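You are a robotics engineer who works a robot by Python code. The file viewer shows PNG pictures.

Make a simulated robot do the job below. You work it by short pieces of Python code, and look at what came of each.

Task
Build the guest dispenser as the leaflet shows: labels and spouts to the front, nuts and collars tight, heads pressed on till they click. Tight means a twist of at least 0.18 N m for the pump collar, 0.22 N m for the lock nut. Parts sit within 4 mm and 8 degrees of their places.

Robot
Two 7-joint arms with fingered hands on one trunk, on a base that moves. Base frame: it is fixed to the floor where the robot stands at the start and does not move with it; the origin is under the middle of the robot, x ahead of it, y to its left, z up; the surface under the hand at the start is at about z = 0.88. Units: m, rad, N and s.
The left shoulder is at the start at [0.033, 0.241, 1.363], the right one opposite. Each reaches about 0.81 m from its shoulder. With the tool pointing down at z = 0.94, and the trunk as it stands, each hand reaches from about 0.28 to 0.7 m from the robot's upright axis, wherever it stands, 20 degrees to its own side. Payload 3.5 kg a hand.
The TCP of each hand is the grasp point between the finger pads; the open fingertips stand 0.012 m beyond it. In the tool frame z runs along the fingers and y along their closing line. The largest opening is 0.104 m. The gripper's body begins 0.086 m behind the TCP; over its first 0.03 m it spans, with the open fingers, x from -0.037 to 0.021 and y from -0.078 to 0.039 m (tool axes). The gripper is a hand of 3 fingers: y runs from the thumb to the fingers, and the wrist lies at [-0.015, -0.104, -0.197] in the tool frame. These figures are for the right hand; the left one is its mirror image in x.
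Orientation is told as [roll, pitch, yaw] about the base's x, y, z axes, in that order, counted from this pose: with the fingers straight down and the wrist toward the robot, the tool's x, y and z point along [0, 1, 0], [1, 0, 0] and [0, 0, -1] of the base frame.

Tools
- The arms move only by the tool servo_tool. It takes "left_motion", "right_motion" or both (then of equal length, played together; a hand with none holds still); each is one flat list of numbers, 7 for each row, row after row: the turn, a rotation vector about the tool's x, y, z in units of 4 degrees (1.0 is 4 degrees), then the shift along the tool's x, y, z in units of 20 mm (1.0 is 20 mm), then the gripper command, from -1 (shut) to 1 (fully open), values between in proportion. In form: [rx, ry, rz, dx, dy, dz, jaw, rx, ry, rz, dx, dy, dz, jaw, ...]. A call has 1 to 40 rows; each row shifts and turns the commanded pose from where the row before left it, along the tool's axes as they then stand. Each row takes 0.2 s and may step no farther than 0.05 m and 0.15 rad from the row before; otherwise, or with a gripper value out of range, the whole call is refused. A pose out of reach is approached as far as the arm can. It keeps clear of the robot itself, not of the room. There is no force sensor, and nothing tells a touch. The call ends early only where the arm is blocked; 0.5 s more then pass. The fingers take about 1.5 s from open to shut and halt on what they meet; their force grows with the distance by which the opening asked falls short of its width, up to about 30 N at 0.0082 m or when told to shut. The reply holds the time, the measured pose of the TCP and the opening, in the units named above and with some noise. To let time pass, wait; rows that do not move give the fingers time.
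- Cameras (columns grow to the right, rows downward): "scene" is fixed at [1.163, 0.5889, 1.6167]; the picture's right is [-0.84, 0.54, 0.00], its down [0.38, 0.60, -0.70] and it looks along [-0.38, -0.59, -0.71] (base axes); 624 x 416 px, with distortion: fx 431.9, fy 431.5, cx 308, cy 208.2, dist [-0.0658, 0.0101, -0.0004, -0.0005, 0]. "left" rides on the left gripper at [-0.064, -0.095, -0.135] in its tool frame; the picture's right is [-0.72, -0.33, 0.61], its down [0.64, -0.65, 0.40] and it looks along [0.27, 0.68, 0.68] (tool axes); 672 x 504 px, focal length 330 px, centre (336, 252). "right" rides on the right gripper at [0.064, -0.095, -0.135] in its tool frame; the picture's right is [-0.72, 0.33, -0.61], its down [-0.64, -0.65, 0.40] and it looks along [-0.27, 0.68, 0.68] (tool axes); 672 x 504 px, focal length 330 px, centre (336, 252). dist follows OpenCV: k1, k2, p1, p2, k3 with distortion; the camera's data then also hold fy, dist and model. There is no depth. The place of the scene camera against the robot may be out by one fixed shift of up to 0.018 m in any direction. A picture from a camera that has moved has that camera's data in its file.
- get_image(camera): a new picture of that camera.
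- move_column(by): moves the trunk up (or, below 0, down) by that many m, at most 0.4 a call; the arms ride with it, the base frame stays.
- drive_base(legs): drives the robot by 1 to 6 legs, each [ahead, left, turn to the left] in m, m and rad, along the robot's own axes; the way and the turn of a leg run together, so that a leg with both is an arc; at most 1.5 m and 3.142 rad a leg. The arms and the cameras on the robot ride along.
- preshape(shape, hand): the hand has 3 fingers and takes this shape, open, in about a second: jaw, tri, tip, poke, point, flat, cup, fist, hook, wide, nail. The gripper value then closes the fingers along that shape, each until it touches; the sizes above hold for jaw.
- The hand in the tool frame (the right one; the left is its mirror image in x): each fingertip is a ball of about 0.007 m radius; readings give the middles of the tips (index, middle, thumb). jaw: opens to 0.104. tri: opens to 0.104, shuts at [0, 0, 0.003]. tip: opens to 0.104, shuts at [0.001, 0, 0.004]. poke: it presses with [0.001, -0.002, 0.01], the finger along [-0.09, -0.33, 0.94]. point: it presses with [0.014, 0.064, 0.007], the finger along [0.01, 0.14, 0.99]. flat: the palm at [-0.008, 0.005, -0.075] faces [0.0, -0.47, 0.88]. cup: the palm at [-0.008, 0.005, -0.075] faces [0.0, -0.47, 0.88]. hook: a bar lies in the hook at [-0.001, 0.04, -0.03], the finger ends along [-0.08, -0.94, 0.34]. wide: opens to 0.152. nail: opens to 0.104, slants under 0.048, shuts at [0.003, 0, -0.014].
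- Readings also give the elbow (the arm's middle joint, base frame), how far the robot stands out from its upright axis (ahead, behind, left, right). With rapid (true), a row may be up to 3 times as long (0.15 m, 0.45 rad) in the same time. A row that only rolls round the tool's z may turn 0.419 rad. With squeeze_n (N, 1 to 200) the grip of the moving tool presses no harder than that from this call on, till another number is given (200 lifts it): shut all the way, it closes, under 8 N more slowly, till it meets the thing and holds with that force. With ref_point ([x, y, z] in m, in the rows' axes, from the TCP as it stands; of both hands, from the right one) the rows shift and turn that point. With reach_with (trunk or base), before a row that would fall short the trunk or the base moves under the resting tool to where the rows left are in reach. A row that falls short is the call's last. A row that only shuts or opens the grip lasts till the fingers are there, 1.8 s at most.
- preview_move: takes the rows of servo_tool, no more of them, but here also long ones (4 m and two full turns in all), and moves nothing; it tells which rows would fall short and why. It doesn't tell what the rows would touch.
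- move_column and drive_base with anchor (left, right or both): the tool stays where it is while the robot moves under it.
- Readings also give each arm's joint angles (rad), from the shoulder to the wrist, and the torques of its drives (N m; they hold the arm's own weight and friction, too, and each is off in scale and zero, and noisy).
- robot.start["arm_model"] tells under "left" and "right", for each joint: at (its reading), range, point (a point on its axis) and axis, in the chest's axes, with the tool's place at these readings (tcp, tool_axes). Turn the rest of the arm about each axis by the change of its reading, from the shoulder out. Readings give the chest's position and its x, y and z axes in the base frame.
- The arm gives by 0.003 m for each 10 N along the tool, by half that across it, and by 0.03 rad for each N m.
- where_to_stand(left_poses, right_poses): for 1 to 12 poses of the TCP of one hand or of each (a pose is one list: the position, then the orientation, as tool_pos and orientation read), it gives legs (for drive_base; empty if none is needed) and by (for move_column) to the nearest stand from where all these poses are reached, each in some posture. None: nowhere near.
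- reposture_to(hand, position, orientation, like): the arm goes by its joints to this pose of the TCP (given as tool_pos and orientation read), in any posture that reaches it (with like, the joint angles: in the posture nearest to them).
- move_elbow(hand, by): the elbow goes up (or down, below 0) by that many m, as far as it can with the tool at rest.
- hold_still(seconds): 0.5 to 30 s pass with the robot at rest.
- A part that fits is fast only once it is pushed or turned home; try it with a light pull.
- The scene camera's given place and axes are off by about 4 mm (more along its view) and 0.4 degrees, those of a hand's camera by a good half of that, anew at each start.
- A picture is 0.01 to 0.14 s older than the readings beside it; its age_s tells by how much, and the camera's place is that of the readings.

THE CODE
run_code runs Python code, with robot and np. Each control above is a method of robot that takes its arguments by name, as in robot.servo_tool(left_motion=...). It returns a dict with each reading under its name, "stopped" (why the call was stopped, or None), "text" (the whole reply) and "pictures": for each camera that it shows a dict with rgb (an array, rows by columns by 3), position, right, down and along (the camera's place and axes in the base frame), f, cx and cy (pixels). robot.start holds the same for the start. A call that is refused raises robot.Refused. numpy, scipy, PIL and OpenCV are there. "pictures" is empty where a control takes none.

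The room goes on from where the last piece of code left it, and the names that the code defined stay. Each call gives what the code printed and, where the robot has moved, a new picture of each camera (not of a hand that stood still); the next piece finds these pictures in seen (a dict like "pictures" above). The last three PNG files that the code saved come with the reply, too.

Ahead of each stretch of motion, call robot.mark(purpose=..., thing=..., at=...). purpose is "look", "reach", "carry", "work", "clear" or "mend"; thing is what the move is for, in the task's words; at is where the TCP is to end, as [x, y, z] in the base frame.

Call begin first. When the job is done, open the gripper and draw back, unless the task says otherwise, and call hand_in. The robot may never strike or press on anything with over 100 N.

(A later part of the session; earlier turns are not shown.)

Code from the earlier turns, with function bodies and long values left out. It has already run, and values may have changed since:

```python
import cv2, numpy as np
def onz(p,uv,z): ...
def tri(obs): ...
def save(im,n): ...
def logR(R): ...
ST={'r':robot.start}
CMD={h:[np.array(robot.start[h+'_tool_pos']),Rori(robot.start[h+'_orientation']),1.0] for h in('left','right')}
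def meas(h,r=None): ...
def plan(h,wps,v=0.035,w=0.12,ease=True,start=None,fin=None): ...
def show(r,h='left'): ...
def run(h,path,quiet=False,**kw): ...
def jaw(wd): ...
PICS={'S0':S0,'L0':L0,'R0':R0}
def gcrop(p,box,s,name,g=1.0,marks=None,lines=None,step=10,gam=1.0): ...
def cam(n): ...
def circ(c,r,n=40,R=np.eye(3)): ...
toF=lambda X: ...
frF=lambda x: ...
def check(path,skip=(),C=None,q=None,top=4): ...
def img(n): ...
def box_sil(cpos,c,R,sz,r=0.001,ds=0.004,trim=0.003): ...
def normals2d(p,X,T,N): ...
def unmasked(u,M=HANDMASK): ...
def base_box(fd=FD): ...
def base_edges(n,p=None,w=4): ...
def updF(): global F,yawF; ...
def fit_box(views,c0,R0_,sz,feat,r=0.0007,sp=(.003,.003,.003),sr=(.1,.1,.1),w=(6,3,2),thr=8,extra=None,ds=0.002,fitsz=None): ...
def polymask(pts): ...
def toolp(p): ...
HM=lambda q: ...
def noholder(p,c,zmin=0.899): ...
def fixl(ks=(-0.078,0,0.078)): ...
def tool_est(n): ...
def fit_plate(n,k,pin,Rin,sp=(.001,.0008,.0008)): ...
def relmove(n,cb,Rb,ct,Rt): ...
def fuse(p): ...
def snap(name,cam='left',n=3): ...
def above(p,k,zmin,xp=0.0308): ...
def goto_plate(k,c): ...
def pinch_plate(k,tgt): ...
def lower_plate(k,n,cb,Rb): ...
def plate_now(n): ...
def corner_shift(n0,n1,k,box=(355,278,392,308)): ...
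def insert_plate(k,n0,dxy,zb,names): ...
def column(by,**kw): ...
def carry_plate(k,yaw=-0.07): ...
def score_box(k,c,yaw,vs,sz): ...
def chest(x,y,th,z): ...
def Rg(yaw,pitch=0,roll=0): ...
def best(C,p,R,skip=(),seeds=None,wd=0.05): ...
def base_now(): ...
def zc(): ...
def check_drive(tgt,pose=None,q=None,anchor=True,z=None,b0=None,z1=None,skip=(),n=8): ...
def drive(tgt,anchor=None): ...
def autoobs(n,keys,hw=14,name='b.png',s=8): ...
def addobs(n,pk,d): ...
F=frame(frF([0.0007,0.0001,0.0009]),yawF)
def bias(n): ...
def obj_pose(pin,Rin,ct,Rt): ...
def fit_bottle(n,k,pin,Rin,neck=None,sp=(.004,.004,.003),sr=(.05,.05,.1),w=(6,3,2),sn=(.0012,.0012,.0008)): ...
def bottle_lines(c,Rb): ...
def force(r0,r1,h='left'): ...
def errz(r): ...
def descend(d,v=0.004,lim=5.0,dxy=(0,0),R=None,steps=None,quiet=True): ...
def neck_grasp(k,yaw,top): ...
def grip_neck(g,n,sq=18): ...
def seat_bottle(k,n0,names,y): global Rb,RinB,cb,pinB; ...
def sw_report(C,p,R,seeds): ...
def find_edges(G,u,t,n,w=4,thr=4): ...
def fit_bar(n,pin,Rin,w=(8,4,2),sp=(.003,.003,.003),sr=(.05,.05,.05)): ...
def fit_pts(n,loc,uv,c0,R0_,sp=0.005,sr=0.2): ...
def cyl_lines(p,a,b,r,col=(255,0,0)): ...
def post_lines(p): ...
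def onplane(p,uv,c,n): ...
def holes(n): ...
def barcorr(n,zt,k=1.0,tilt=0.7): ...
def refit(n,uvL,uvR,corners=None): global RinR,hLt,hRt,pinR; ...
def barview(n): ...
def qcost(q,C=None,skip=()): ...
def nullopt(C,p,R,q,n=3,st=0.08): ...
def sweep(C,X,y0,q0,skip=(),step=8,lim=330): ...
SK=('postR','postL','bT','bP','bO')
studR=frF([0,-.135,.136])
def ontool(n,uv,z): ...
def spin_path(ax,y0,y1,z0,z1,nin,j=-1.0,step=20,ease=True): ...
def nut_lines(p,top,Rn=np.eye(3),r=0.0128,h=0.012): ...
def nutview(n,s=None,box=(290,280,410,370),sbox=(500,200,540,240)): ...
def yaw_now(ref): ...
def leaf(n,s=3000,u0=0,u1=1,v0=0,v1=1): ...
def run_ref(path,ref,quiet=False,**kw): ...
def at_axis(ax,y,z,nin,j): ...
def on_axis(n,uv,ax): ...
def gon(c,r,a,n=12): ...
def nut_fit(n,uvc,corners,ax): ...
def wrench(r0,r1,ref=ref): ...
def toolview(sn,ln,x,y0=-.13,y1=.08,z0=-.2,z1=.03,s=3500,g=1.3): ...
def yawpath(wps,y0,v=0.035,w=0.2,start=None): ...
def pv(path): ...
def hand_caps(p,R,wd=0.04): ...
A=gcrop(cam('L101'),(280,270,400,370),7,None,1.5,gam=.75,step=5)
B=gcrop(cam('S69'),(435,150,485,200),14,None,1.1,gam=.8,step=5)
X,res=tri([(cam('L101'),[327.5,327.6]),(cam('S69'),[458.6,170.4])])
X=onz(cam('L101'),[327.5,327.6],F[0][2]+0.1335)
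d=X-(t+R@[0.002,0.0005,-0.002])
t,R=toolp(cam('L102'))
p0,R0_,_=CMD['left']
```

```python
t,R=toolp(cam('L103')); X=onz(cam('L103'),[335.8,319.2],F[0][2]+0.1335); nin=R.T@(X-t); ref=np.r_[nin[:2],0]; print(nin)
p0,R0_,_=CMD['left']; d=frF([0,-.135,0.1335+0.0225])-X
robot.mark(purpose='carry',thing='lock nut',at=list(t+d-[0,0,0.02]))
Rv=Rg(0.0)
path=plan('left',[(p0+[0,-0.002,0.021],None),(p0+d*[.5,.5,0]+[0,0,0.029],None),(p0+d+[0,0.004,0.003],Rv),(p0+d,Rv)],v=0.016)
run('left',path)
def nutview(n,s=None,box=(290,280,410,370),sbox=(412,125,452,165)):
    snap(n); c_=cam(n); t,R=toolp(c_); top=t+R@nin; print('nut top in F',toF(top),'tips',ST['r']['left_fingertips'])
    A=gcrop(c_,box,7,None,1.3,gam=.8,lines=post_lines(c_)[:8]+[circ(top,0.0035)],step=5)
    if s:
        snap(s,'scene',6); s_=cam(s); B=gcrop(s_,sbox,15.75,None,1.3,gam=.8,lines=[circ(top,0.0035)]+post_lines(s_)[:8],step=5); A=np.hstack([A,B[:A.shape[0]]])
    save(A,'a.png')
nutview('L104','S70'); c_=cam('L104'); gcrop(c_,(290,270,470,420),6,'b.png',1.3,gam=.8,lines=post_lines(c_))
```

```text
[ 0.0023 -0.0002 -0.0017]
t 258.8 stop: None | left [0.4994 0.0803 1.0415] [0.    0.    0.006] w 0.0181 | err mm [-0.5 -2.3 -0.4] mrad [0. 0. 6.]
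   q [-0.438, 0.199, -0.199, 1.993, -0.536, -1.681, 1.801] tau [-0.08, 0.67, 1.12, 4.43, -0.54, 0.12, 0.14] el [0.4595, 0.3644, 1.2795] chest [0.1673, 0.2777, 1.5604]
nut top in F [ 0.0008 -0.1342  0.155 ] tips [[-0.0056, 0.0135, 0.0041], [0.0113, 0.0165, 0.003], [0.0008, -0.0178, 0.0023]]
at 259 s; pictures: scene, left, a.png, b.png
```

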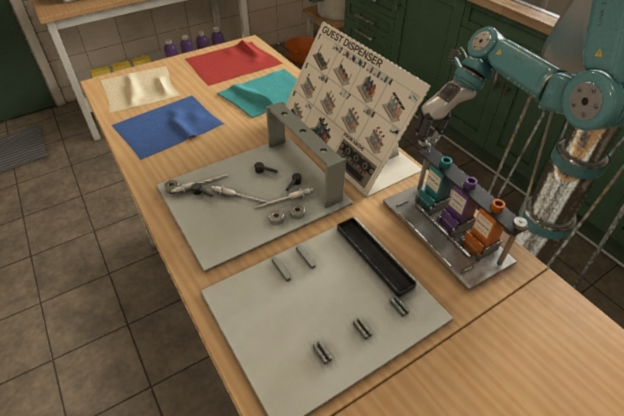

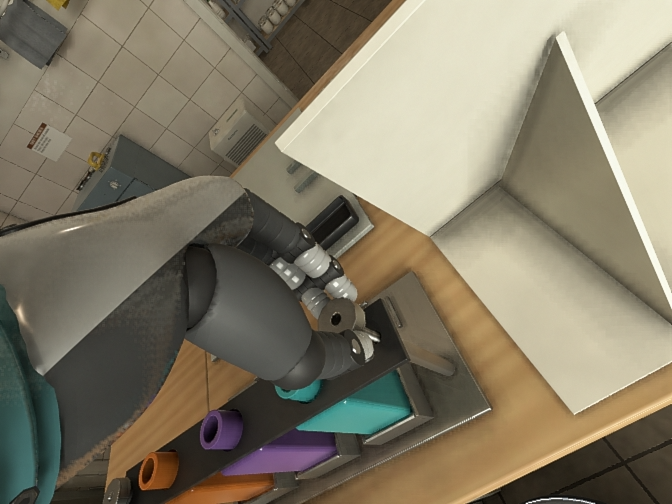

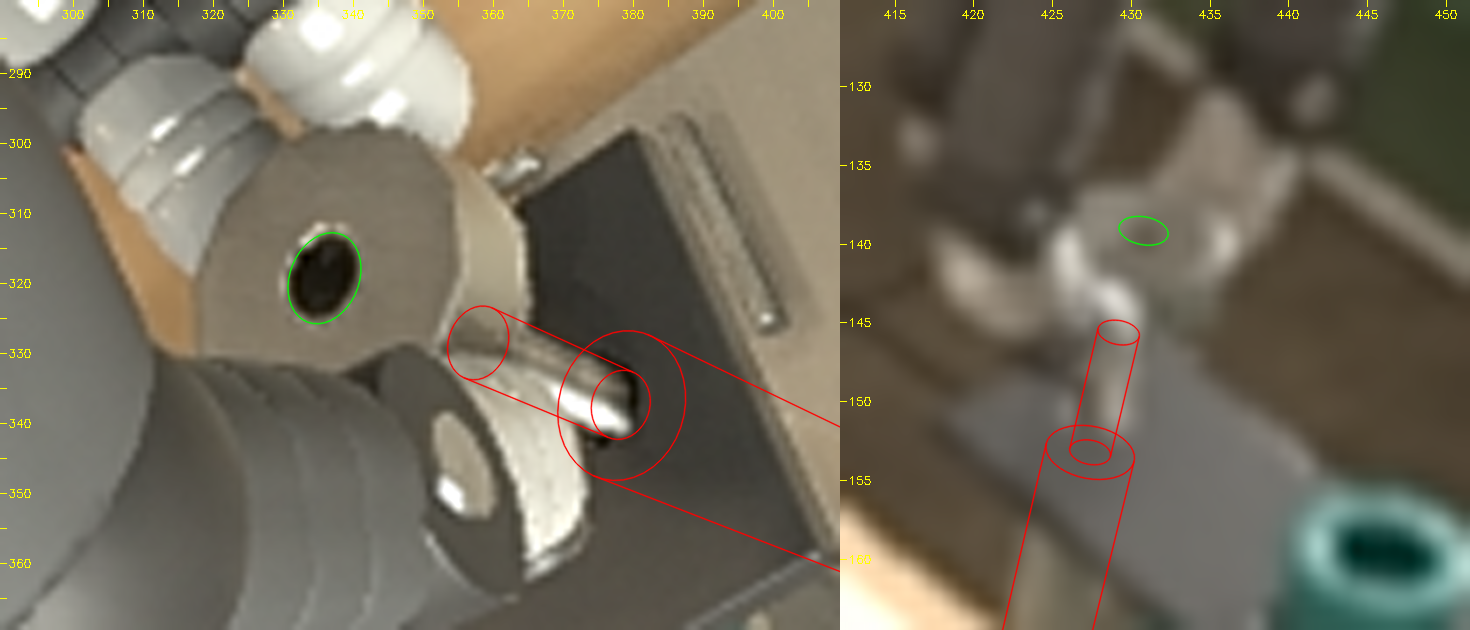

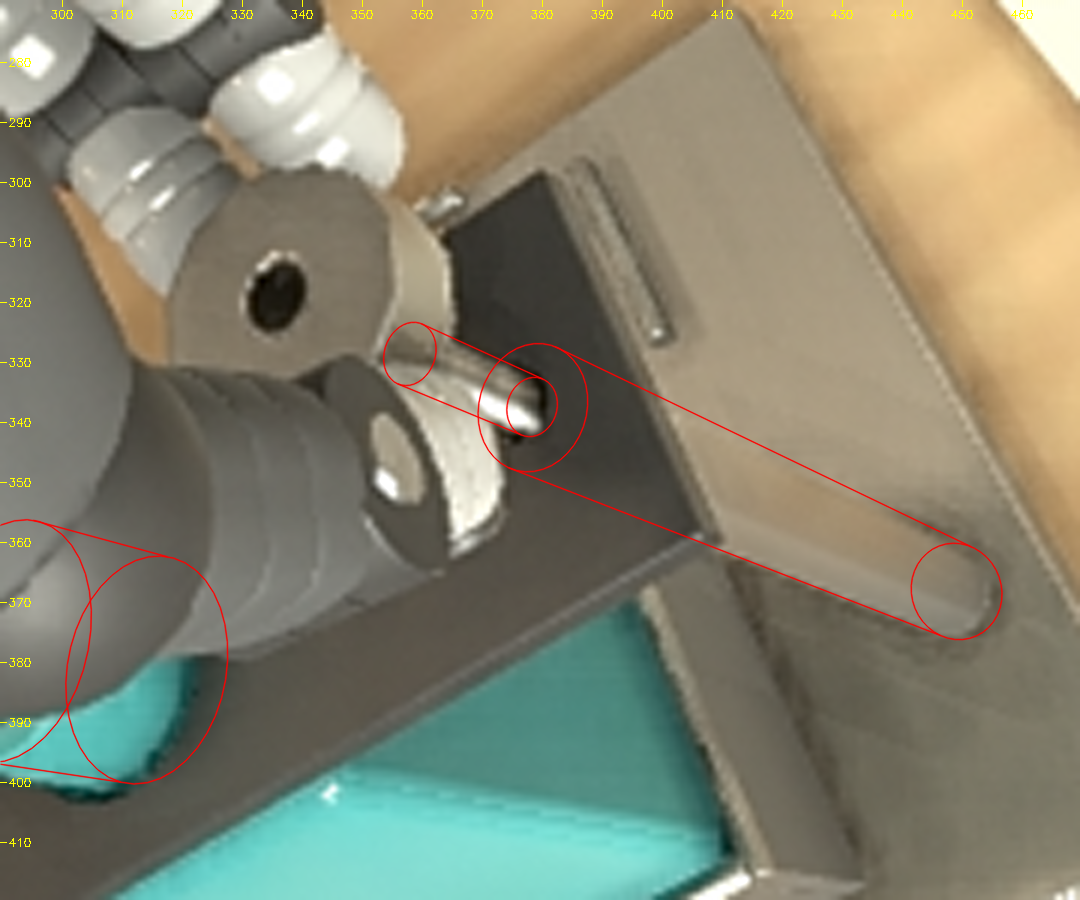

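```python
descend(0.0028,v=0.003,dxy=(-0.0010,-0.0005))
nutview('L105','S71')
```

```text
down 2.8 mm: force [ 0.2 -0.   0.2] give mm [ 1.  -0.7  0.6] w 0.0174
nut top in F [ 0.0013 -0.1355  0.1519] tips [[-0.0056, 0.0135, 0.0041], [0.0111, 0.0162, 0.0028], [0.0008, -0.0178, 0.0023]]
at 260 s; pictures: scene, a.png
```

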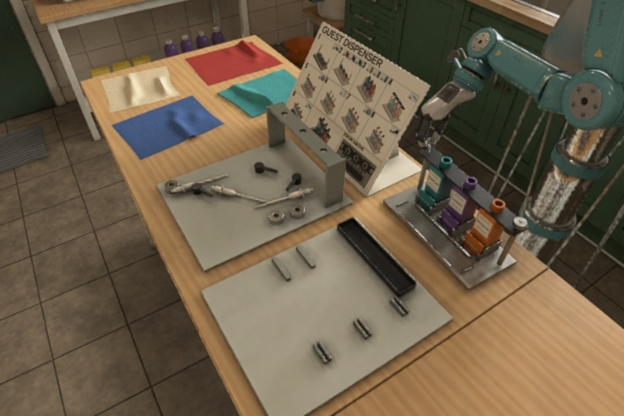

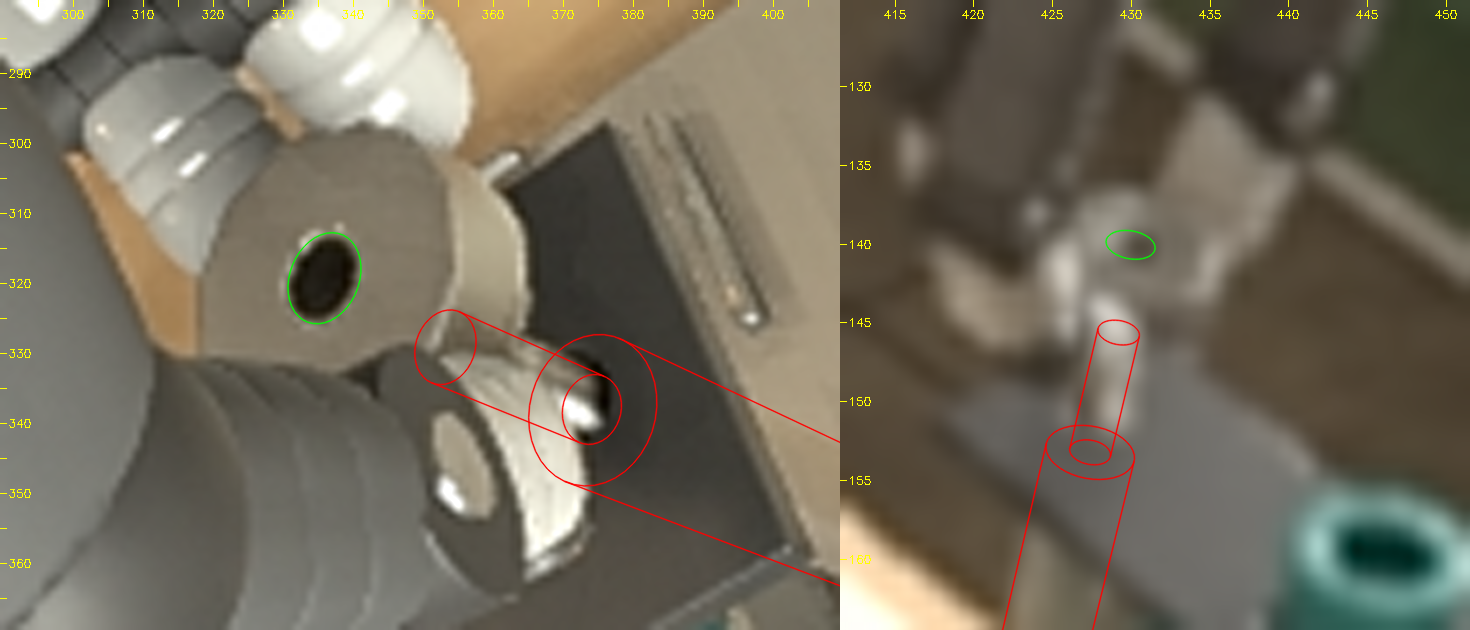

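```python
descend(0.019,v=0.003,dxy=(-0.0002,0.0003),steps=[0.005,0.010,0.0035],lim=4.0)
nutview('L106','S72'); show(ST['r'])
```

```text
down 5.0 mm: force [-0.9  0.2  0.8] give mm [-0.4 -1.5  0.4] w 0.0174
  down 15.0 mm: force [-0.6  0.5  1. ] give mm [ 0.7 -1.1  0.5] w 0.0174
  down 18.5 mm: force [-1.2 -0.6  2.9] give mm [ 1.9 -0.8  1.9] w 0.018
nut top in F [ 0.0017 -0.1352  0.1364] tips [[-0.0056, 0.0135, 0.0041], [0.0111, 0.0162, 0.0028], [0.0008, -0.0178, 0.0023]]
t 261.9 stop: None | left [0.5011 0.0786 1.0227] [-0.002  0.     0.006] w 0.018 | err mm [ 2.4 -3.8  2.1] mrad [-2. -0.  6.]
   q [-0.421, 0.216, -0.227, 1.92, -0.522, -1.641, 1.861] tau [-0.12, 0.95, 1.03, 3.18, -0.44, -0.07, 0.06] el [0.4672, 0.3586, 1.2816] chest [0.1671, 0.2776, 1.5602]
at 262 s; pictures: scene, left, a.png
```

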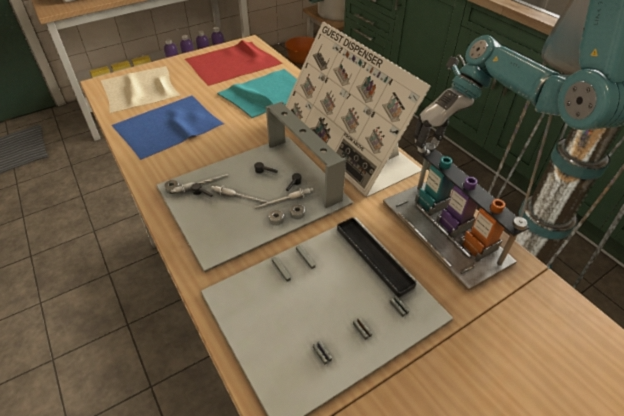

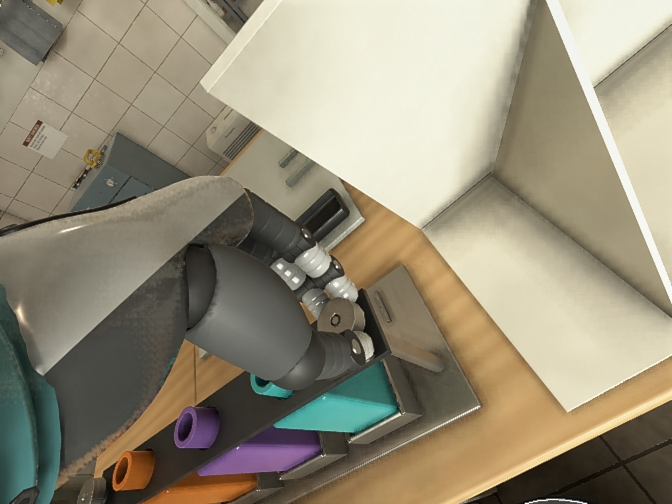

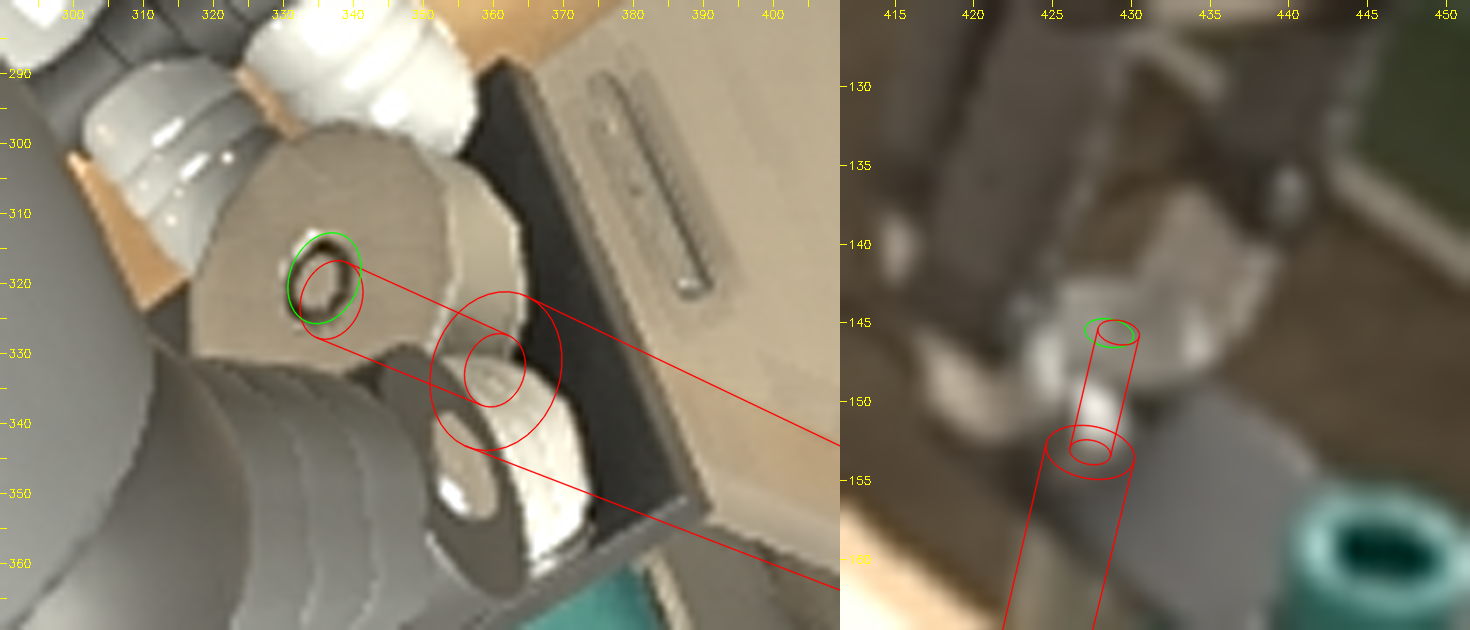

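```python
robot.mark(purpose='work',thing='lock nut',at=list(studR-[0,0,0.004]))
zR=CMD['left'][0][2]-0.0007; axR=CMD['left'][0]+CMD['left'][1]@ref; print(axR,studR)
axR=axR+[-0.0005,-0.0005,0]
run_ref([at_axis(axR,0,zR,nin,-1.0)]+spin_path(axR,0,-56,zR,zR,nin,step=8),ref,squeeze_n=12)
snap('L107'); snap('S73','scene',6)
gcrop(cam('S73'),(380,60,480,170),8,'a.png',1.2,gam=.8,step=10); print(ST['r']['left_fingertips'])
```

```text
[0.4985 0.0847 1.0206] [0.4986 0.0822 1.0247]
t 264.1 stop: None | left [0.4951 0.0805 1.0219] [ 0.001  0.    -0.967] w 0.0158 | err mm [-1.1 -2.2  2. ] mrad [ 1. -1. 10.]
   q [-0.606, 0.679, -0.401, 2.03, -0.431, -1.066, 1.532] tau [-1.46, 3.83, 1.19, 2.63, -0.3, 0.47, 0.01] el [0.5874, 0.3809, 1.3474] chest [0.1666, 0.2775, 1.5602]
[[-0.0061, 0.0139, 0.004], [0.0101, 0.016, 0.0034], [0.0008, -0.0178, 0.0023]]
at 264 s; pictures: scene, left, a.png
```

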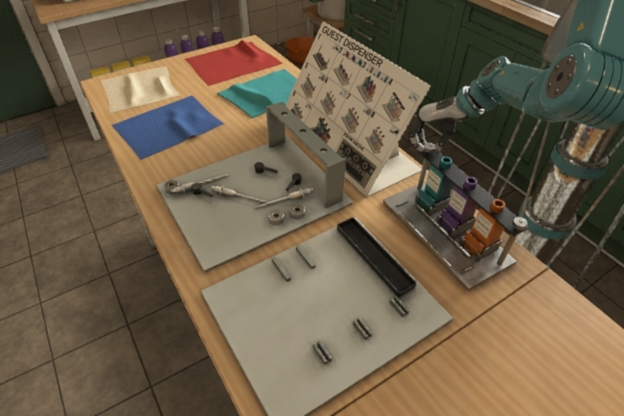

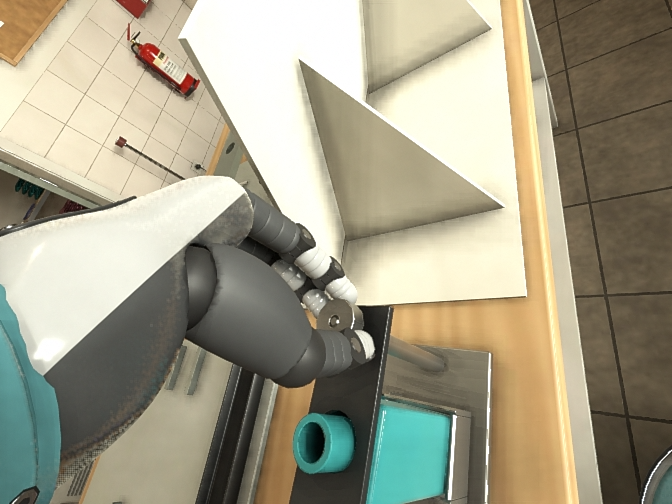

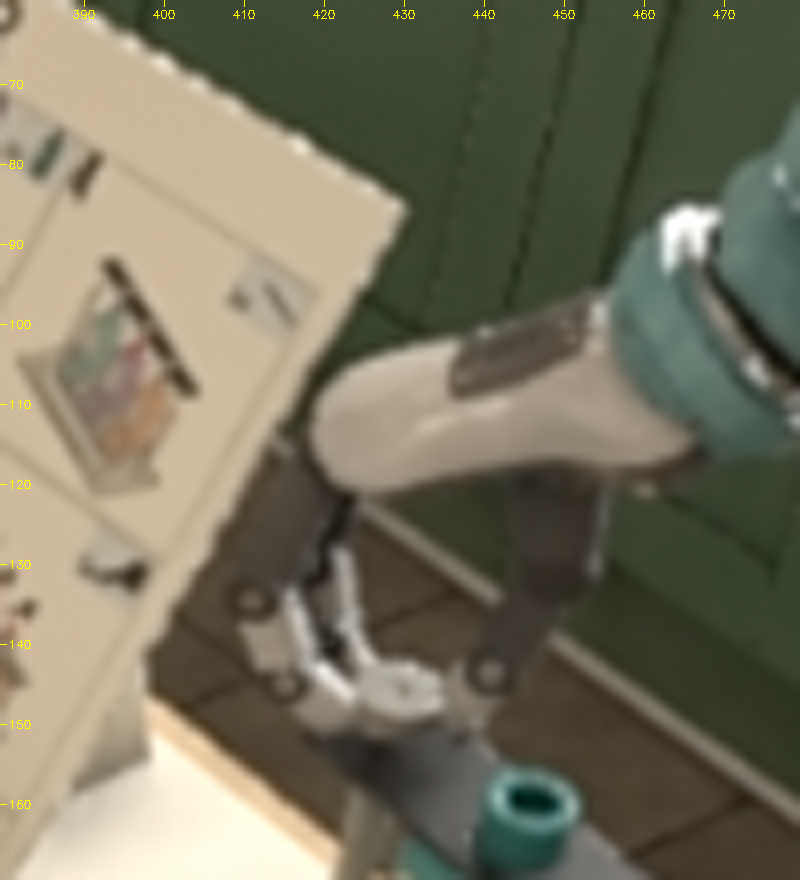

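```python
path=spin_path(axR,-56,-216,zR,zR,nin,step=8)
print(pv(path)); check(path,skip=SK)
rA=run_ref(path,ref); snap('L108'); snap('S74','scene',6); print(rA['left_fingertips'])
d=np.abs(PICS['S74']['f32']-PICS['S66']['f32']).mean(2); A=gcrop(cam('S74'),(330,40,470,200),4,None,1.1,step=20); B=gcrop(cam('L108'),(300,280,380,360),8,None,1.4,gam=.8,step=5)
save(np.hstack([A,B,cv2.resize(np.dstack([np.clip(d[40:200,330:400]*6,0,255)]*3),None,fx=4,fy=4).astype(np.uint8)]),'a.png')
```

```text
every row is in reach
  clearance [((0.009, 3), ('mid', 'leaflet')), ((0.01, 3), ('mid2', 'leaflet')), ((0.012, 10), ('palm2', 'leaflet')), ((0.016, 21), ('body', 'leaflet'))] q end [ 0.99  1.06 -2.08  1.55 -1.01  0.77  0.91]
t 268.8 stop: None | left [0.5011 0.0851 1.0213] [-0.009  0.     2.519] w 0.0163 | err mm [ 1.9 -1.1  1.4] mrad [ 7. -5.  6.]
   q [1.052, 1.038, -2.162, 1.538, -0.946, 0.747, 0.892] tau [9.4, 3.43, 3.95, 0.57, 0.2, -0.21, -0.06] el [0.6582, 0.1228, 1.4589] chest [0.1678, 0.2777, 1.5606]
[[-0.0068, 0.013, 0.0042], [0.0101, 0.016, 0.0034], [0.0004, -0.0167, 0.0028]]
at 269 s; pictures: scene, left, a.png
```

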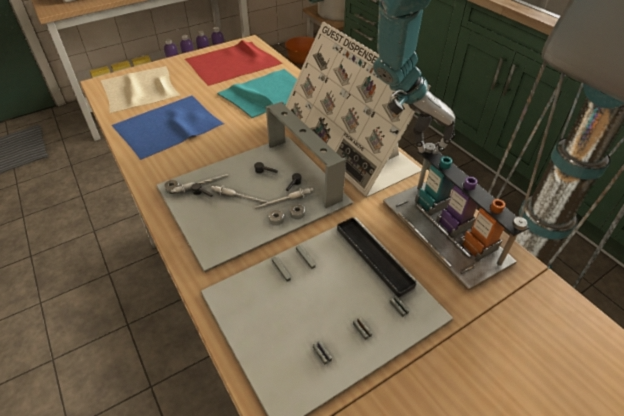

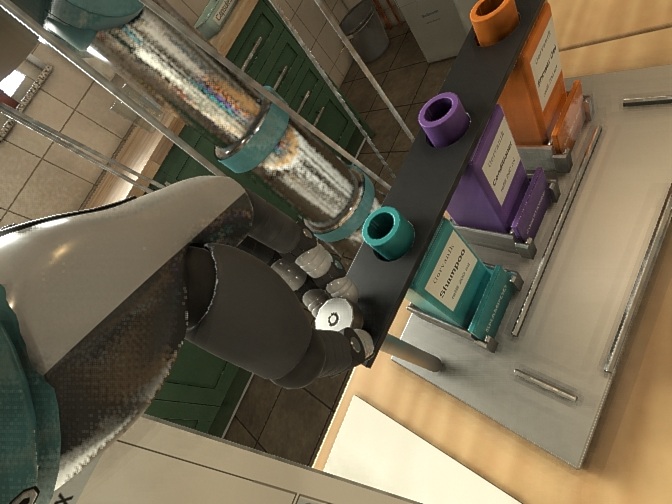

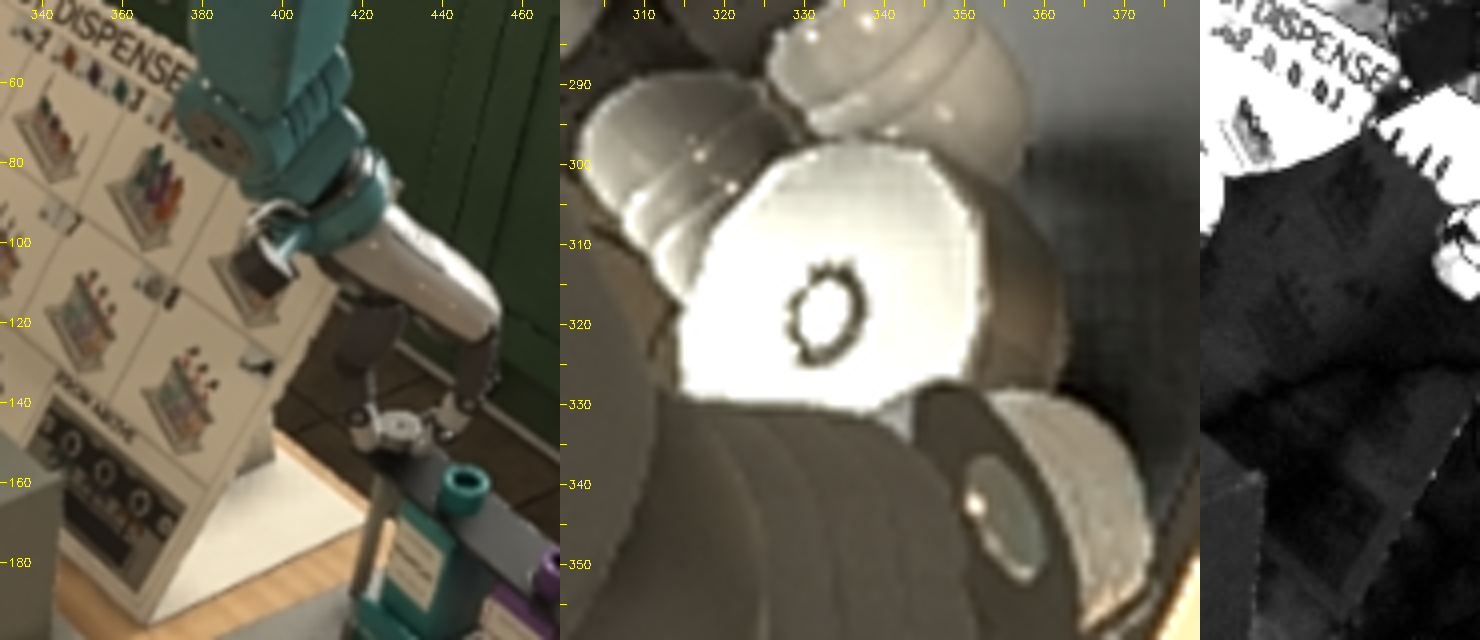

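```python
JO=jaw(0.033)
def back_R(ax,y0,y1,z0,z1,nin,n=17):
    out=[at_axis(ax,y0,z0,nin,JO),at_axis(ax,y0+3,z0+0.010,nin,JO)]
    d=np.ones(n); d[0]=d[-1]=0.6
    for s in np.cumsum(d)/d.sum():
        y=y0+3+(y1-3-y0-3)*s; off=0.011*np.exp(-((y+90)/55)**2); up=0.018 if s<0.93 else 0.014
        out.append(at_axis(ax+[-off*0.3,off,0],y,z0+up,nin,JO))
    return out+[at_axis(ax,y1-1,z1+0.006,nin,JO),at_axis(ax,y1,z1,nin,JO)]
ninG=np.array([0.003,0.0003,-0.002])
path=back_R(axR,-216,2,zR,1.0198,ninG)
print(len(path),pv(path)); check(path,skip=SK)
if 'every row' in pv(path):
    run('left',path,rapid=True); snap('L109'); gcrop(cam('L109'),(300,280,400,360),12,'a.png',1.3,gam=.8,step=5)
```

```text
21 every row is in reach
  clearance [((0.011, 12), ('mid', 'leaflet')), ((0.012, 12), ('mid2', 'leaflet')), ((0.017, 1), ('body', 'leaflet')), ((0.018, 1), ('palm2', 'leaflet'))] q end [-0.43  0.11 -0.15  1.91 -0.6  -1.6   1.79]
t 274.6 stop: None | left [0.4975 0.0776 1.0205] [0.001 0.003 0.04 ] w 0.0329 | err mm [-0.3 -3.6  0.7] mrad [1. 3. 5.]
   q [-0.393, 0.237, -0.257, 1.899, -0.49, -1.679, 1.911] tau [1.11, 1.66, 0.82, 3.85, -0.48, 0.06, 0.09] el [0.4679, 0.3495, 1.2766] chest [0.1677, 0.2776, 1.5616]
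at 275 s; pictures: scene, left, a.png
```

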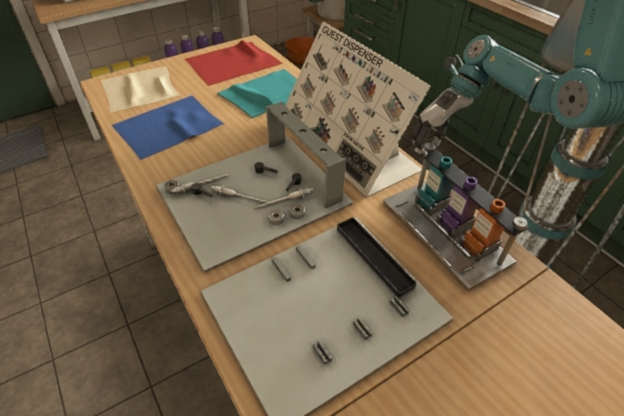

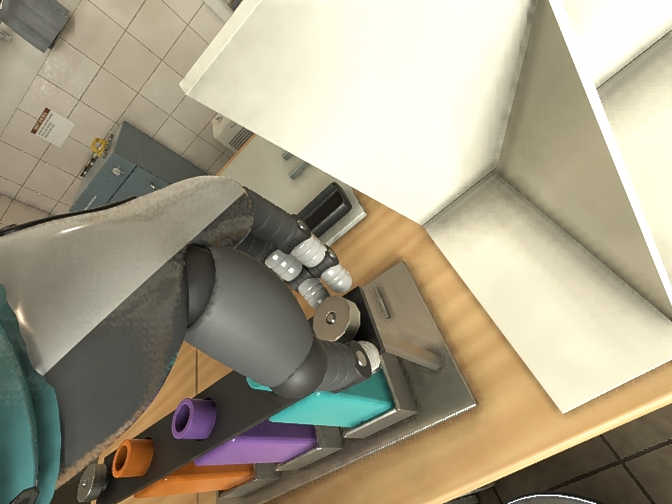

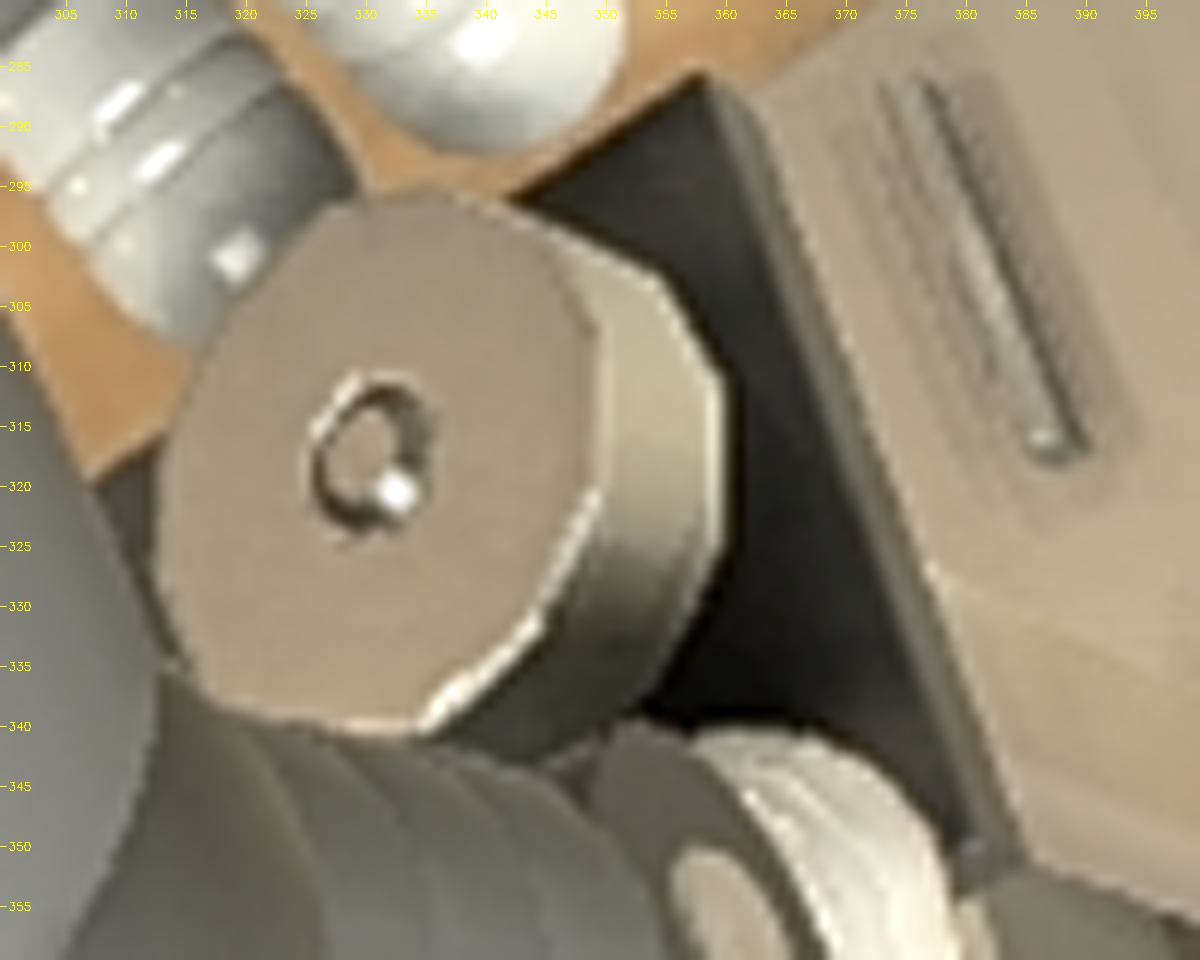

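```python
nin=ninG.copy(); ref=np.r_[nin[:2],0]; zR=1.0190
path=[at_axis(axR,2,1.0198,nin,-1.0),at_axis(axR,2,zR,nin,-1.0)]+spin_path(axR,2,-216,zR,zR,nin,step=8)
print(len(path),pv(path))
rA=run_ref(path,ref,squeeze_n=14); snap('L110'); print(rA['left_fingertips'])
path=back_R(axR,-216,2,zR+0.0005,1.0192,ninG); print(pv(path))
if 'every row' in pv(path) and abs(logR(meas('left')[1]@CMD['left'][1].T)[2])<0.014:
    run('left',path,rapid=True); snap('L111')
    save(np.hstack([gcrop(cam(n),(300,280,370,350),10,None,1.3,gam=.8,step=5) for n in('L110','L111')]),'a.png')
else: gcrop(cam('L110'),(300,280,370,350),10,'a.png',1.3,gam=.8,step=5)
```

```text
31 every row is in reach
t 282.2 stop: None | left [0.5026 0.0872 1.0194] [-0.007 -0.006  2.52 ] w 0.0178 | err mm [2.6 0.8 0.4] mrad [9. 1. 7.]
   q [0.977, 1.061, -2.061, 1.531, -0.998, 0.782, 0.906] tau [8.93, 1.77, 4.85, 1.03, 0.58, -0.42, -0.1] el [0.6623, 0.1345, 1.4546] chest [0.1673, 0.2787, 1.5609]
[[-0.0068, 0.0099, 0.0026], [0.0114, 0.0156, 0.0032], [0.0005, -0.0156, 0.0019]]
every row is in reach
t 287.9 stop: None | left [0.4967 0.0783 1.0193] [ 0.002 -0.002  0.041] w 0.0355 | err mm [-1.1 -2.9  0.1] mrad [ 2. -2.  6.]
   q [-0.396, 0.223, -0.244, 1.894, -0.504, -1.669, 1.901] tau [1.11, 0.73, 0.66, 3.75, -0.56, -0.05, 0.12] el [0.4661, 0.3519, 1.2787] chest [0.1683, 0.2773, 1.5621]
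at 288 s; pictures: scene, a.png
```

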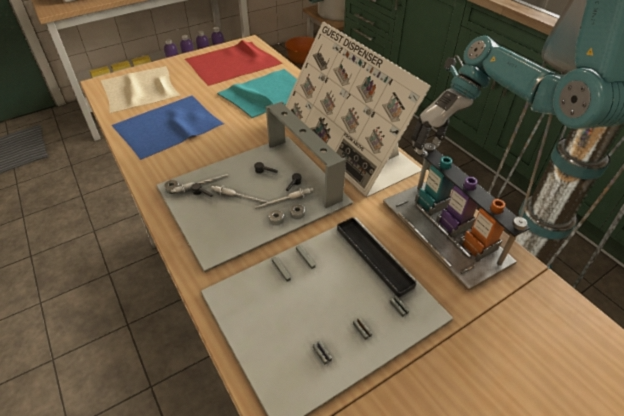

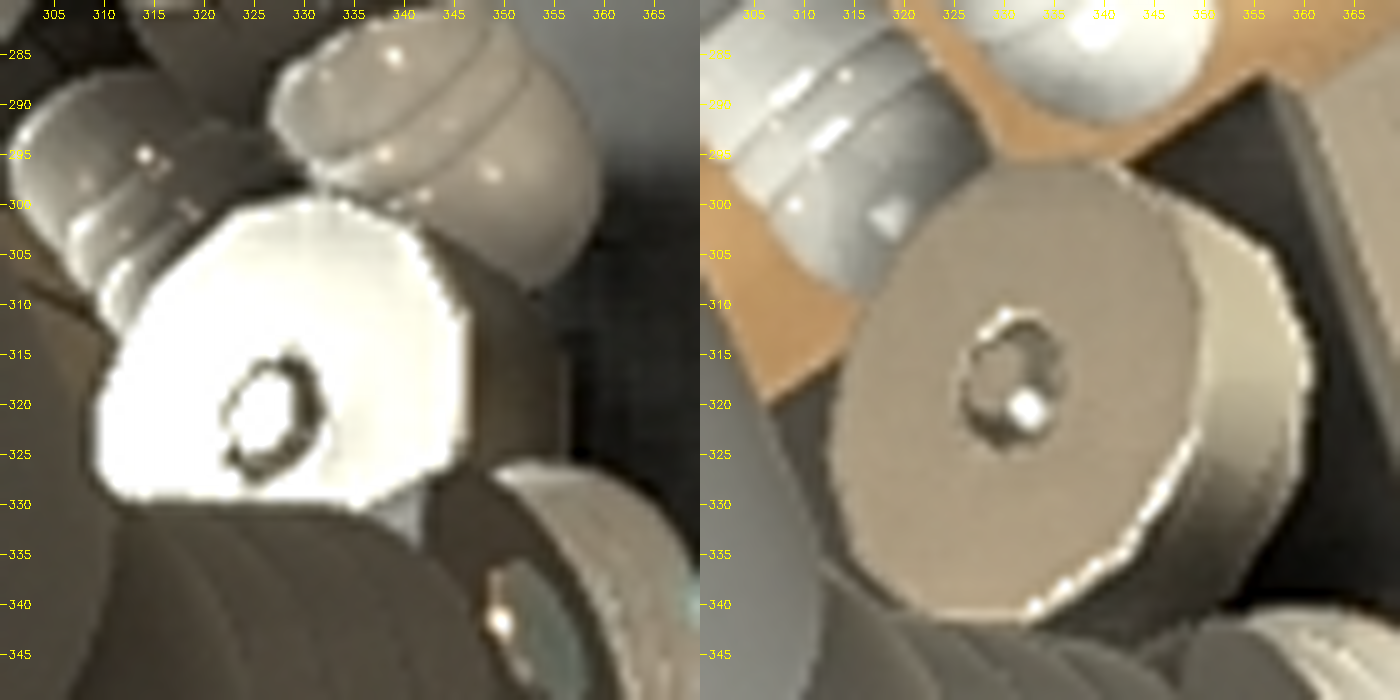

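```python
def axR_of(y): return studR+np.r_[np.interp(-y,[0,56,216],[0.0003,0.0005,-0.0022]),np.interp(-y,[0,56,216],[0.003,0.002,0.0005]),0]
def spinR(y0,y1,z,step=8):
    n=max(1,int(np.ceil(abs(y1-y0)/step))); d=np.ones(n+(n>2))
    if n>2: d[0]=d[-1]=0.5
    return [at_axis(axR_of(y),y,z,nin,-1.0) for y in y0+(y1-y0)*np.cumsum(d)/d.sum()]
zR=1.0188
path=[at_axis(axR_of(2),2,1.0192,nin,JO),at_axis(axR_of(2),2,1.0192,nin,-1.0)]+spinR(2,-163,zR)
rA=run('left',path,squeeze_n=17); snap('L112'); print(rA['left_fingertips'])
gcrop(cam('L112'),(300,280,370,350),10,'a.png',1.1,gam=.9,step=5)
```

```text
t 293.5 stop: None | left [0.4908 0.0862 1.0204] [-0.013 -0.006 -2.843] w 0.0041 | err mm [-5.9  0.1  1.6] mrad [11. 10.  2.]
   q [0.723, 1.251, -1.913, 1.707, -0.442, 0.229, 0.984] tau [6.63, 11.8, 3.08, -3.35, -0.49, -1.81, -0.24] el [0.6837, 0.1922, 1.4645] chest [0.1653, 0.2787, 1.5612]
[[-0.0058, 0.0057, 0.003], [0.0108, 0.0074, 0.0029], [-0.0099, 0.0024, -0.0021]]
at 294 s; pictures: scene, left, a.png
```

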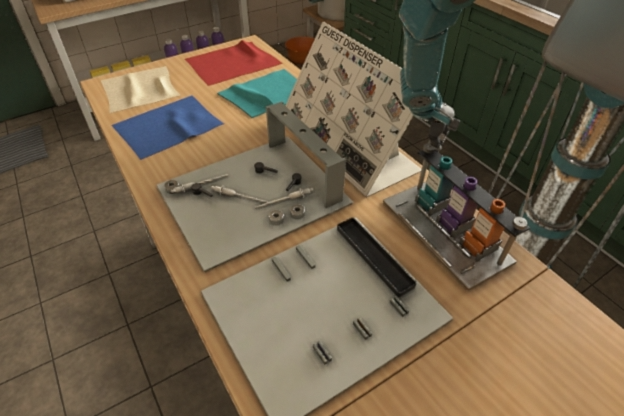

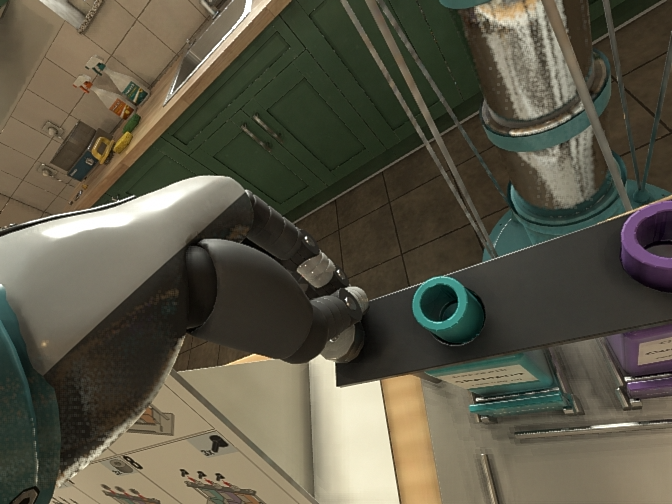

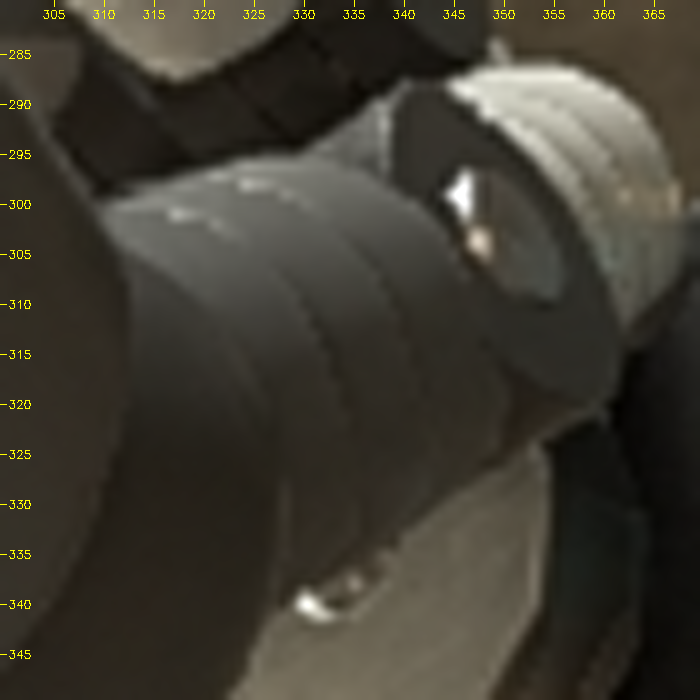

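```python
p0,R0_,_=CMD['left']
robot.mark(purpose='mend',thing='lock nut (thumb slid off; grip anew)',at=list(p0))
rB=run('left',[(p0,R0_,jaw(0.036))]); wrench(rB,rA); print(rB['left_fingertips'])
snap('L113'); snap('S75','scene',6)
save(np.hstack([gcrop(cam('L113'),(300,280,380,360),9,None,1.3,gam=.8,step=5),gcrop(cam('S75'),(380,60,500,180),6,None,1.1,step=10)]),'a.png')
```

```text
t 295.1 stop: None | left [0.4969 0.083  1.0188] [-0.006  0.003 -2.838] w 0.0374 | err mm [ 0.2 -3.1  0. ] mrad [ 7. -1.  7.]
   q [0.724, 1.255, -1.909, 1.696, -0.442, 0.23, 0.981] tau [4.1, 6.89, 2.67, 1.2, 0.19, 0.56, 0.05] el [0.6856, 0.1934, 1.4649] chest [0.1674, 0.277, 1.5613]
  F [ 9.3 -3.7 -2. ] M [-0.06 -0.08  0.06] sd Mz 0.09 dq7 -0.29
[[-0.0061, 0.0243, 0.0046], [0.0106, 0.0251, 0.0033], [-0.0001, -0.0264, 0.0026]]
at 295 s; pictures: scene, left, a.png
```

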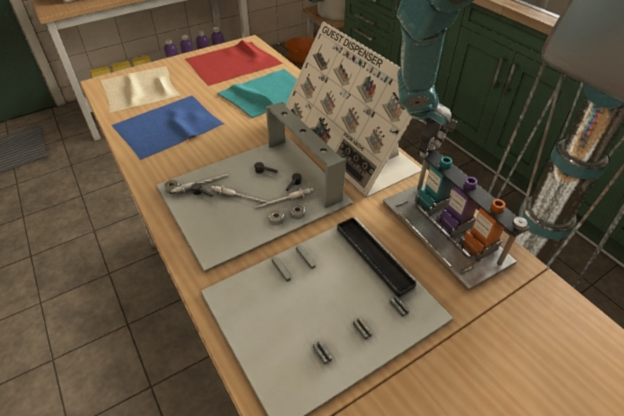

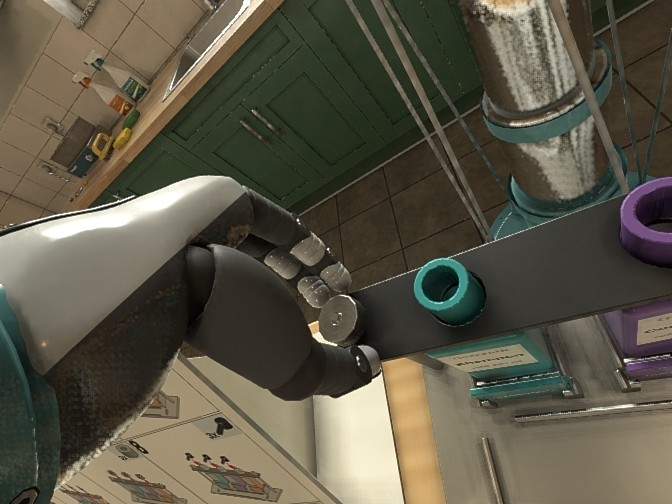

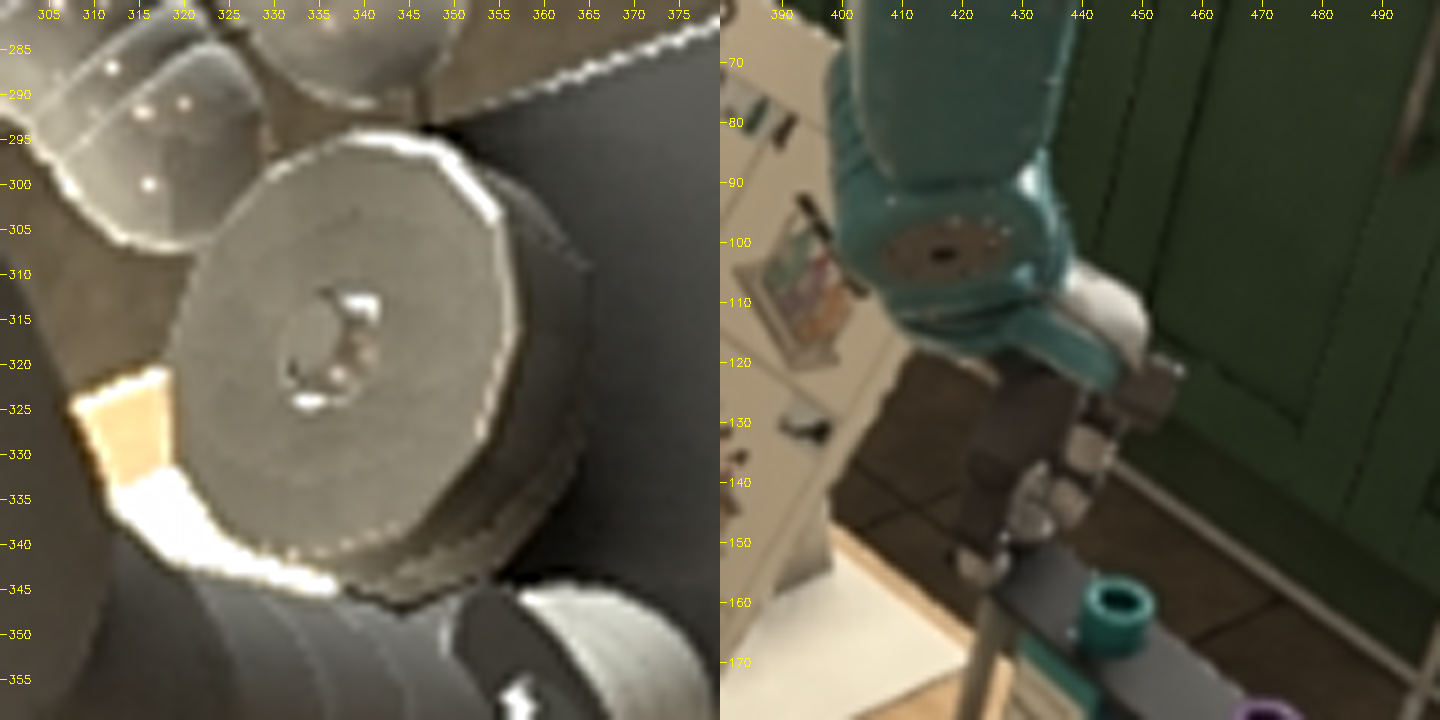

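```python
nut_fit('L113',[336.8,318.2],[[348.5,295.5],[355.3,303.5],[357,315.5],[353.3,327.7],[345,337.5]],studR)
p0,R0_,_=CMD['left']; nin=np.array([0.001,0.0,-0.003]); ref=np.r_[nin[:2],0]; ax=p0+R0_@ref
robot.mark(purpose='work',thing='lock nut',at=list(studR-[0,0,0.005]))
rA=run_ref([(p0,R0_,-1.0)]+spin_path(ax,-163,-191,p0[2],p0[2],nin,step=5),ref,squeeze_n=18); print(rA['left_fingertips']); wrench(rB,rA,ref); snap('L114')
gcrop(cam('L114'),(300,280,380,360),9,'a.png',1.3,gam=.8,step=5)
```

```text
L113 top [ 0.     -0.135   0.1327] in tool [ 0.0013 -0.0005 -0.0022] r [13.4 13.2 12.9 12.6 12.3] angle mod 30 [17.3 16.9 17.2 18.4 17.8] yaw -162.6
t 297.4 stop: None | left [0.4972 0.0786 1.0195] [0.    0.002 2.959] w 0.0148 | err mm [ 0.  -7.5  0.7] mrad [-0. -2.  9.]
   q [0.909, 1.154, -2.028, 1.587, -0.785, 0.538, 1.014] tau [2.37, 5.55, -0.95, 1.22, -0.08, 1.67, 0.23] el [0.6745, 0.1591, 1.4593] chest [0.1667, 0.2761, 1.5599]
[[-0.0073, 0.0156, 0.0029], [0.0121, 0.0059, 0.0041], [-0.0006, -0.0189, 0.0022]]
  F [-0.3  4.9 -3.1] M [ 0.15 -0.02 -0.13] sd Mz 0.09 dq7 0.18
at 297 s; pictures: scene, left, a.png
```

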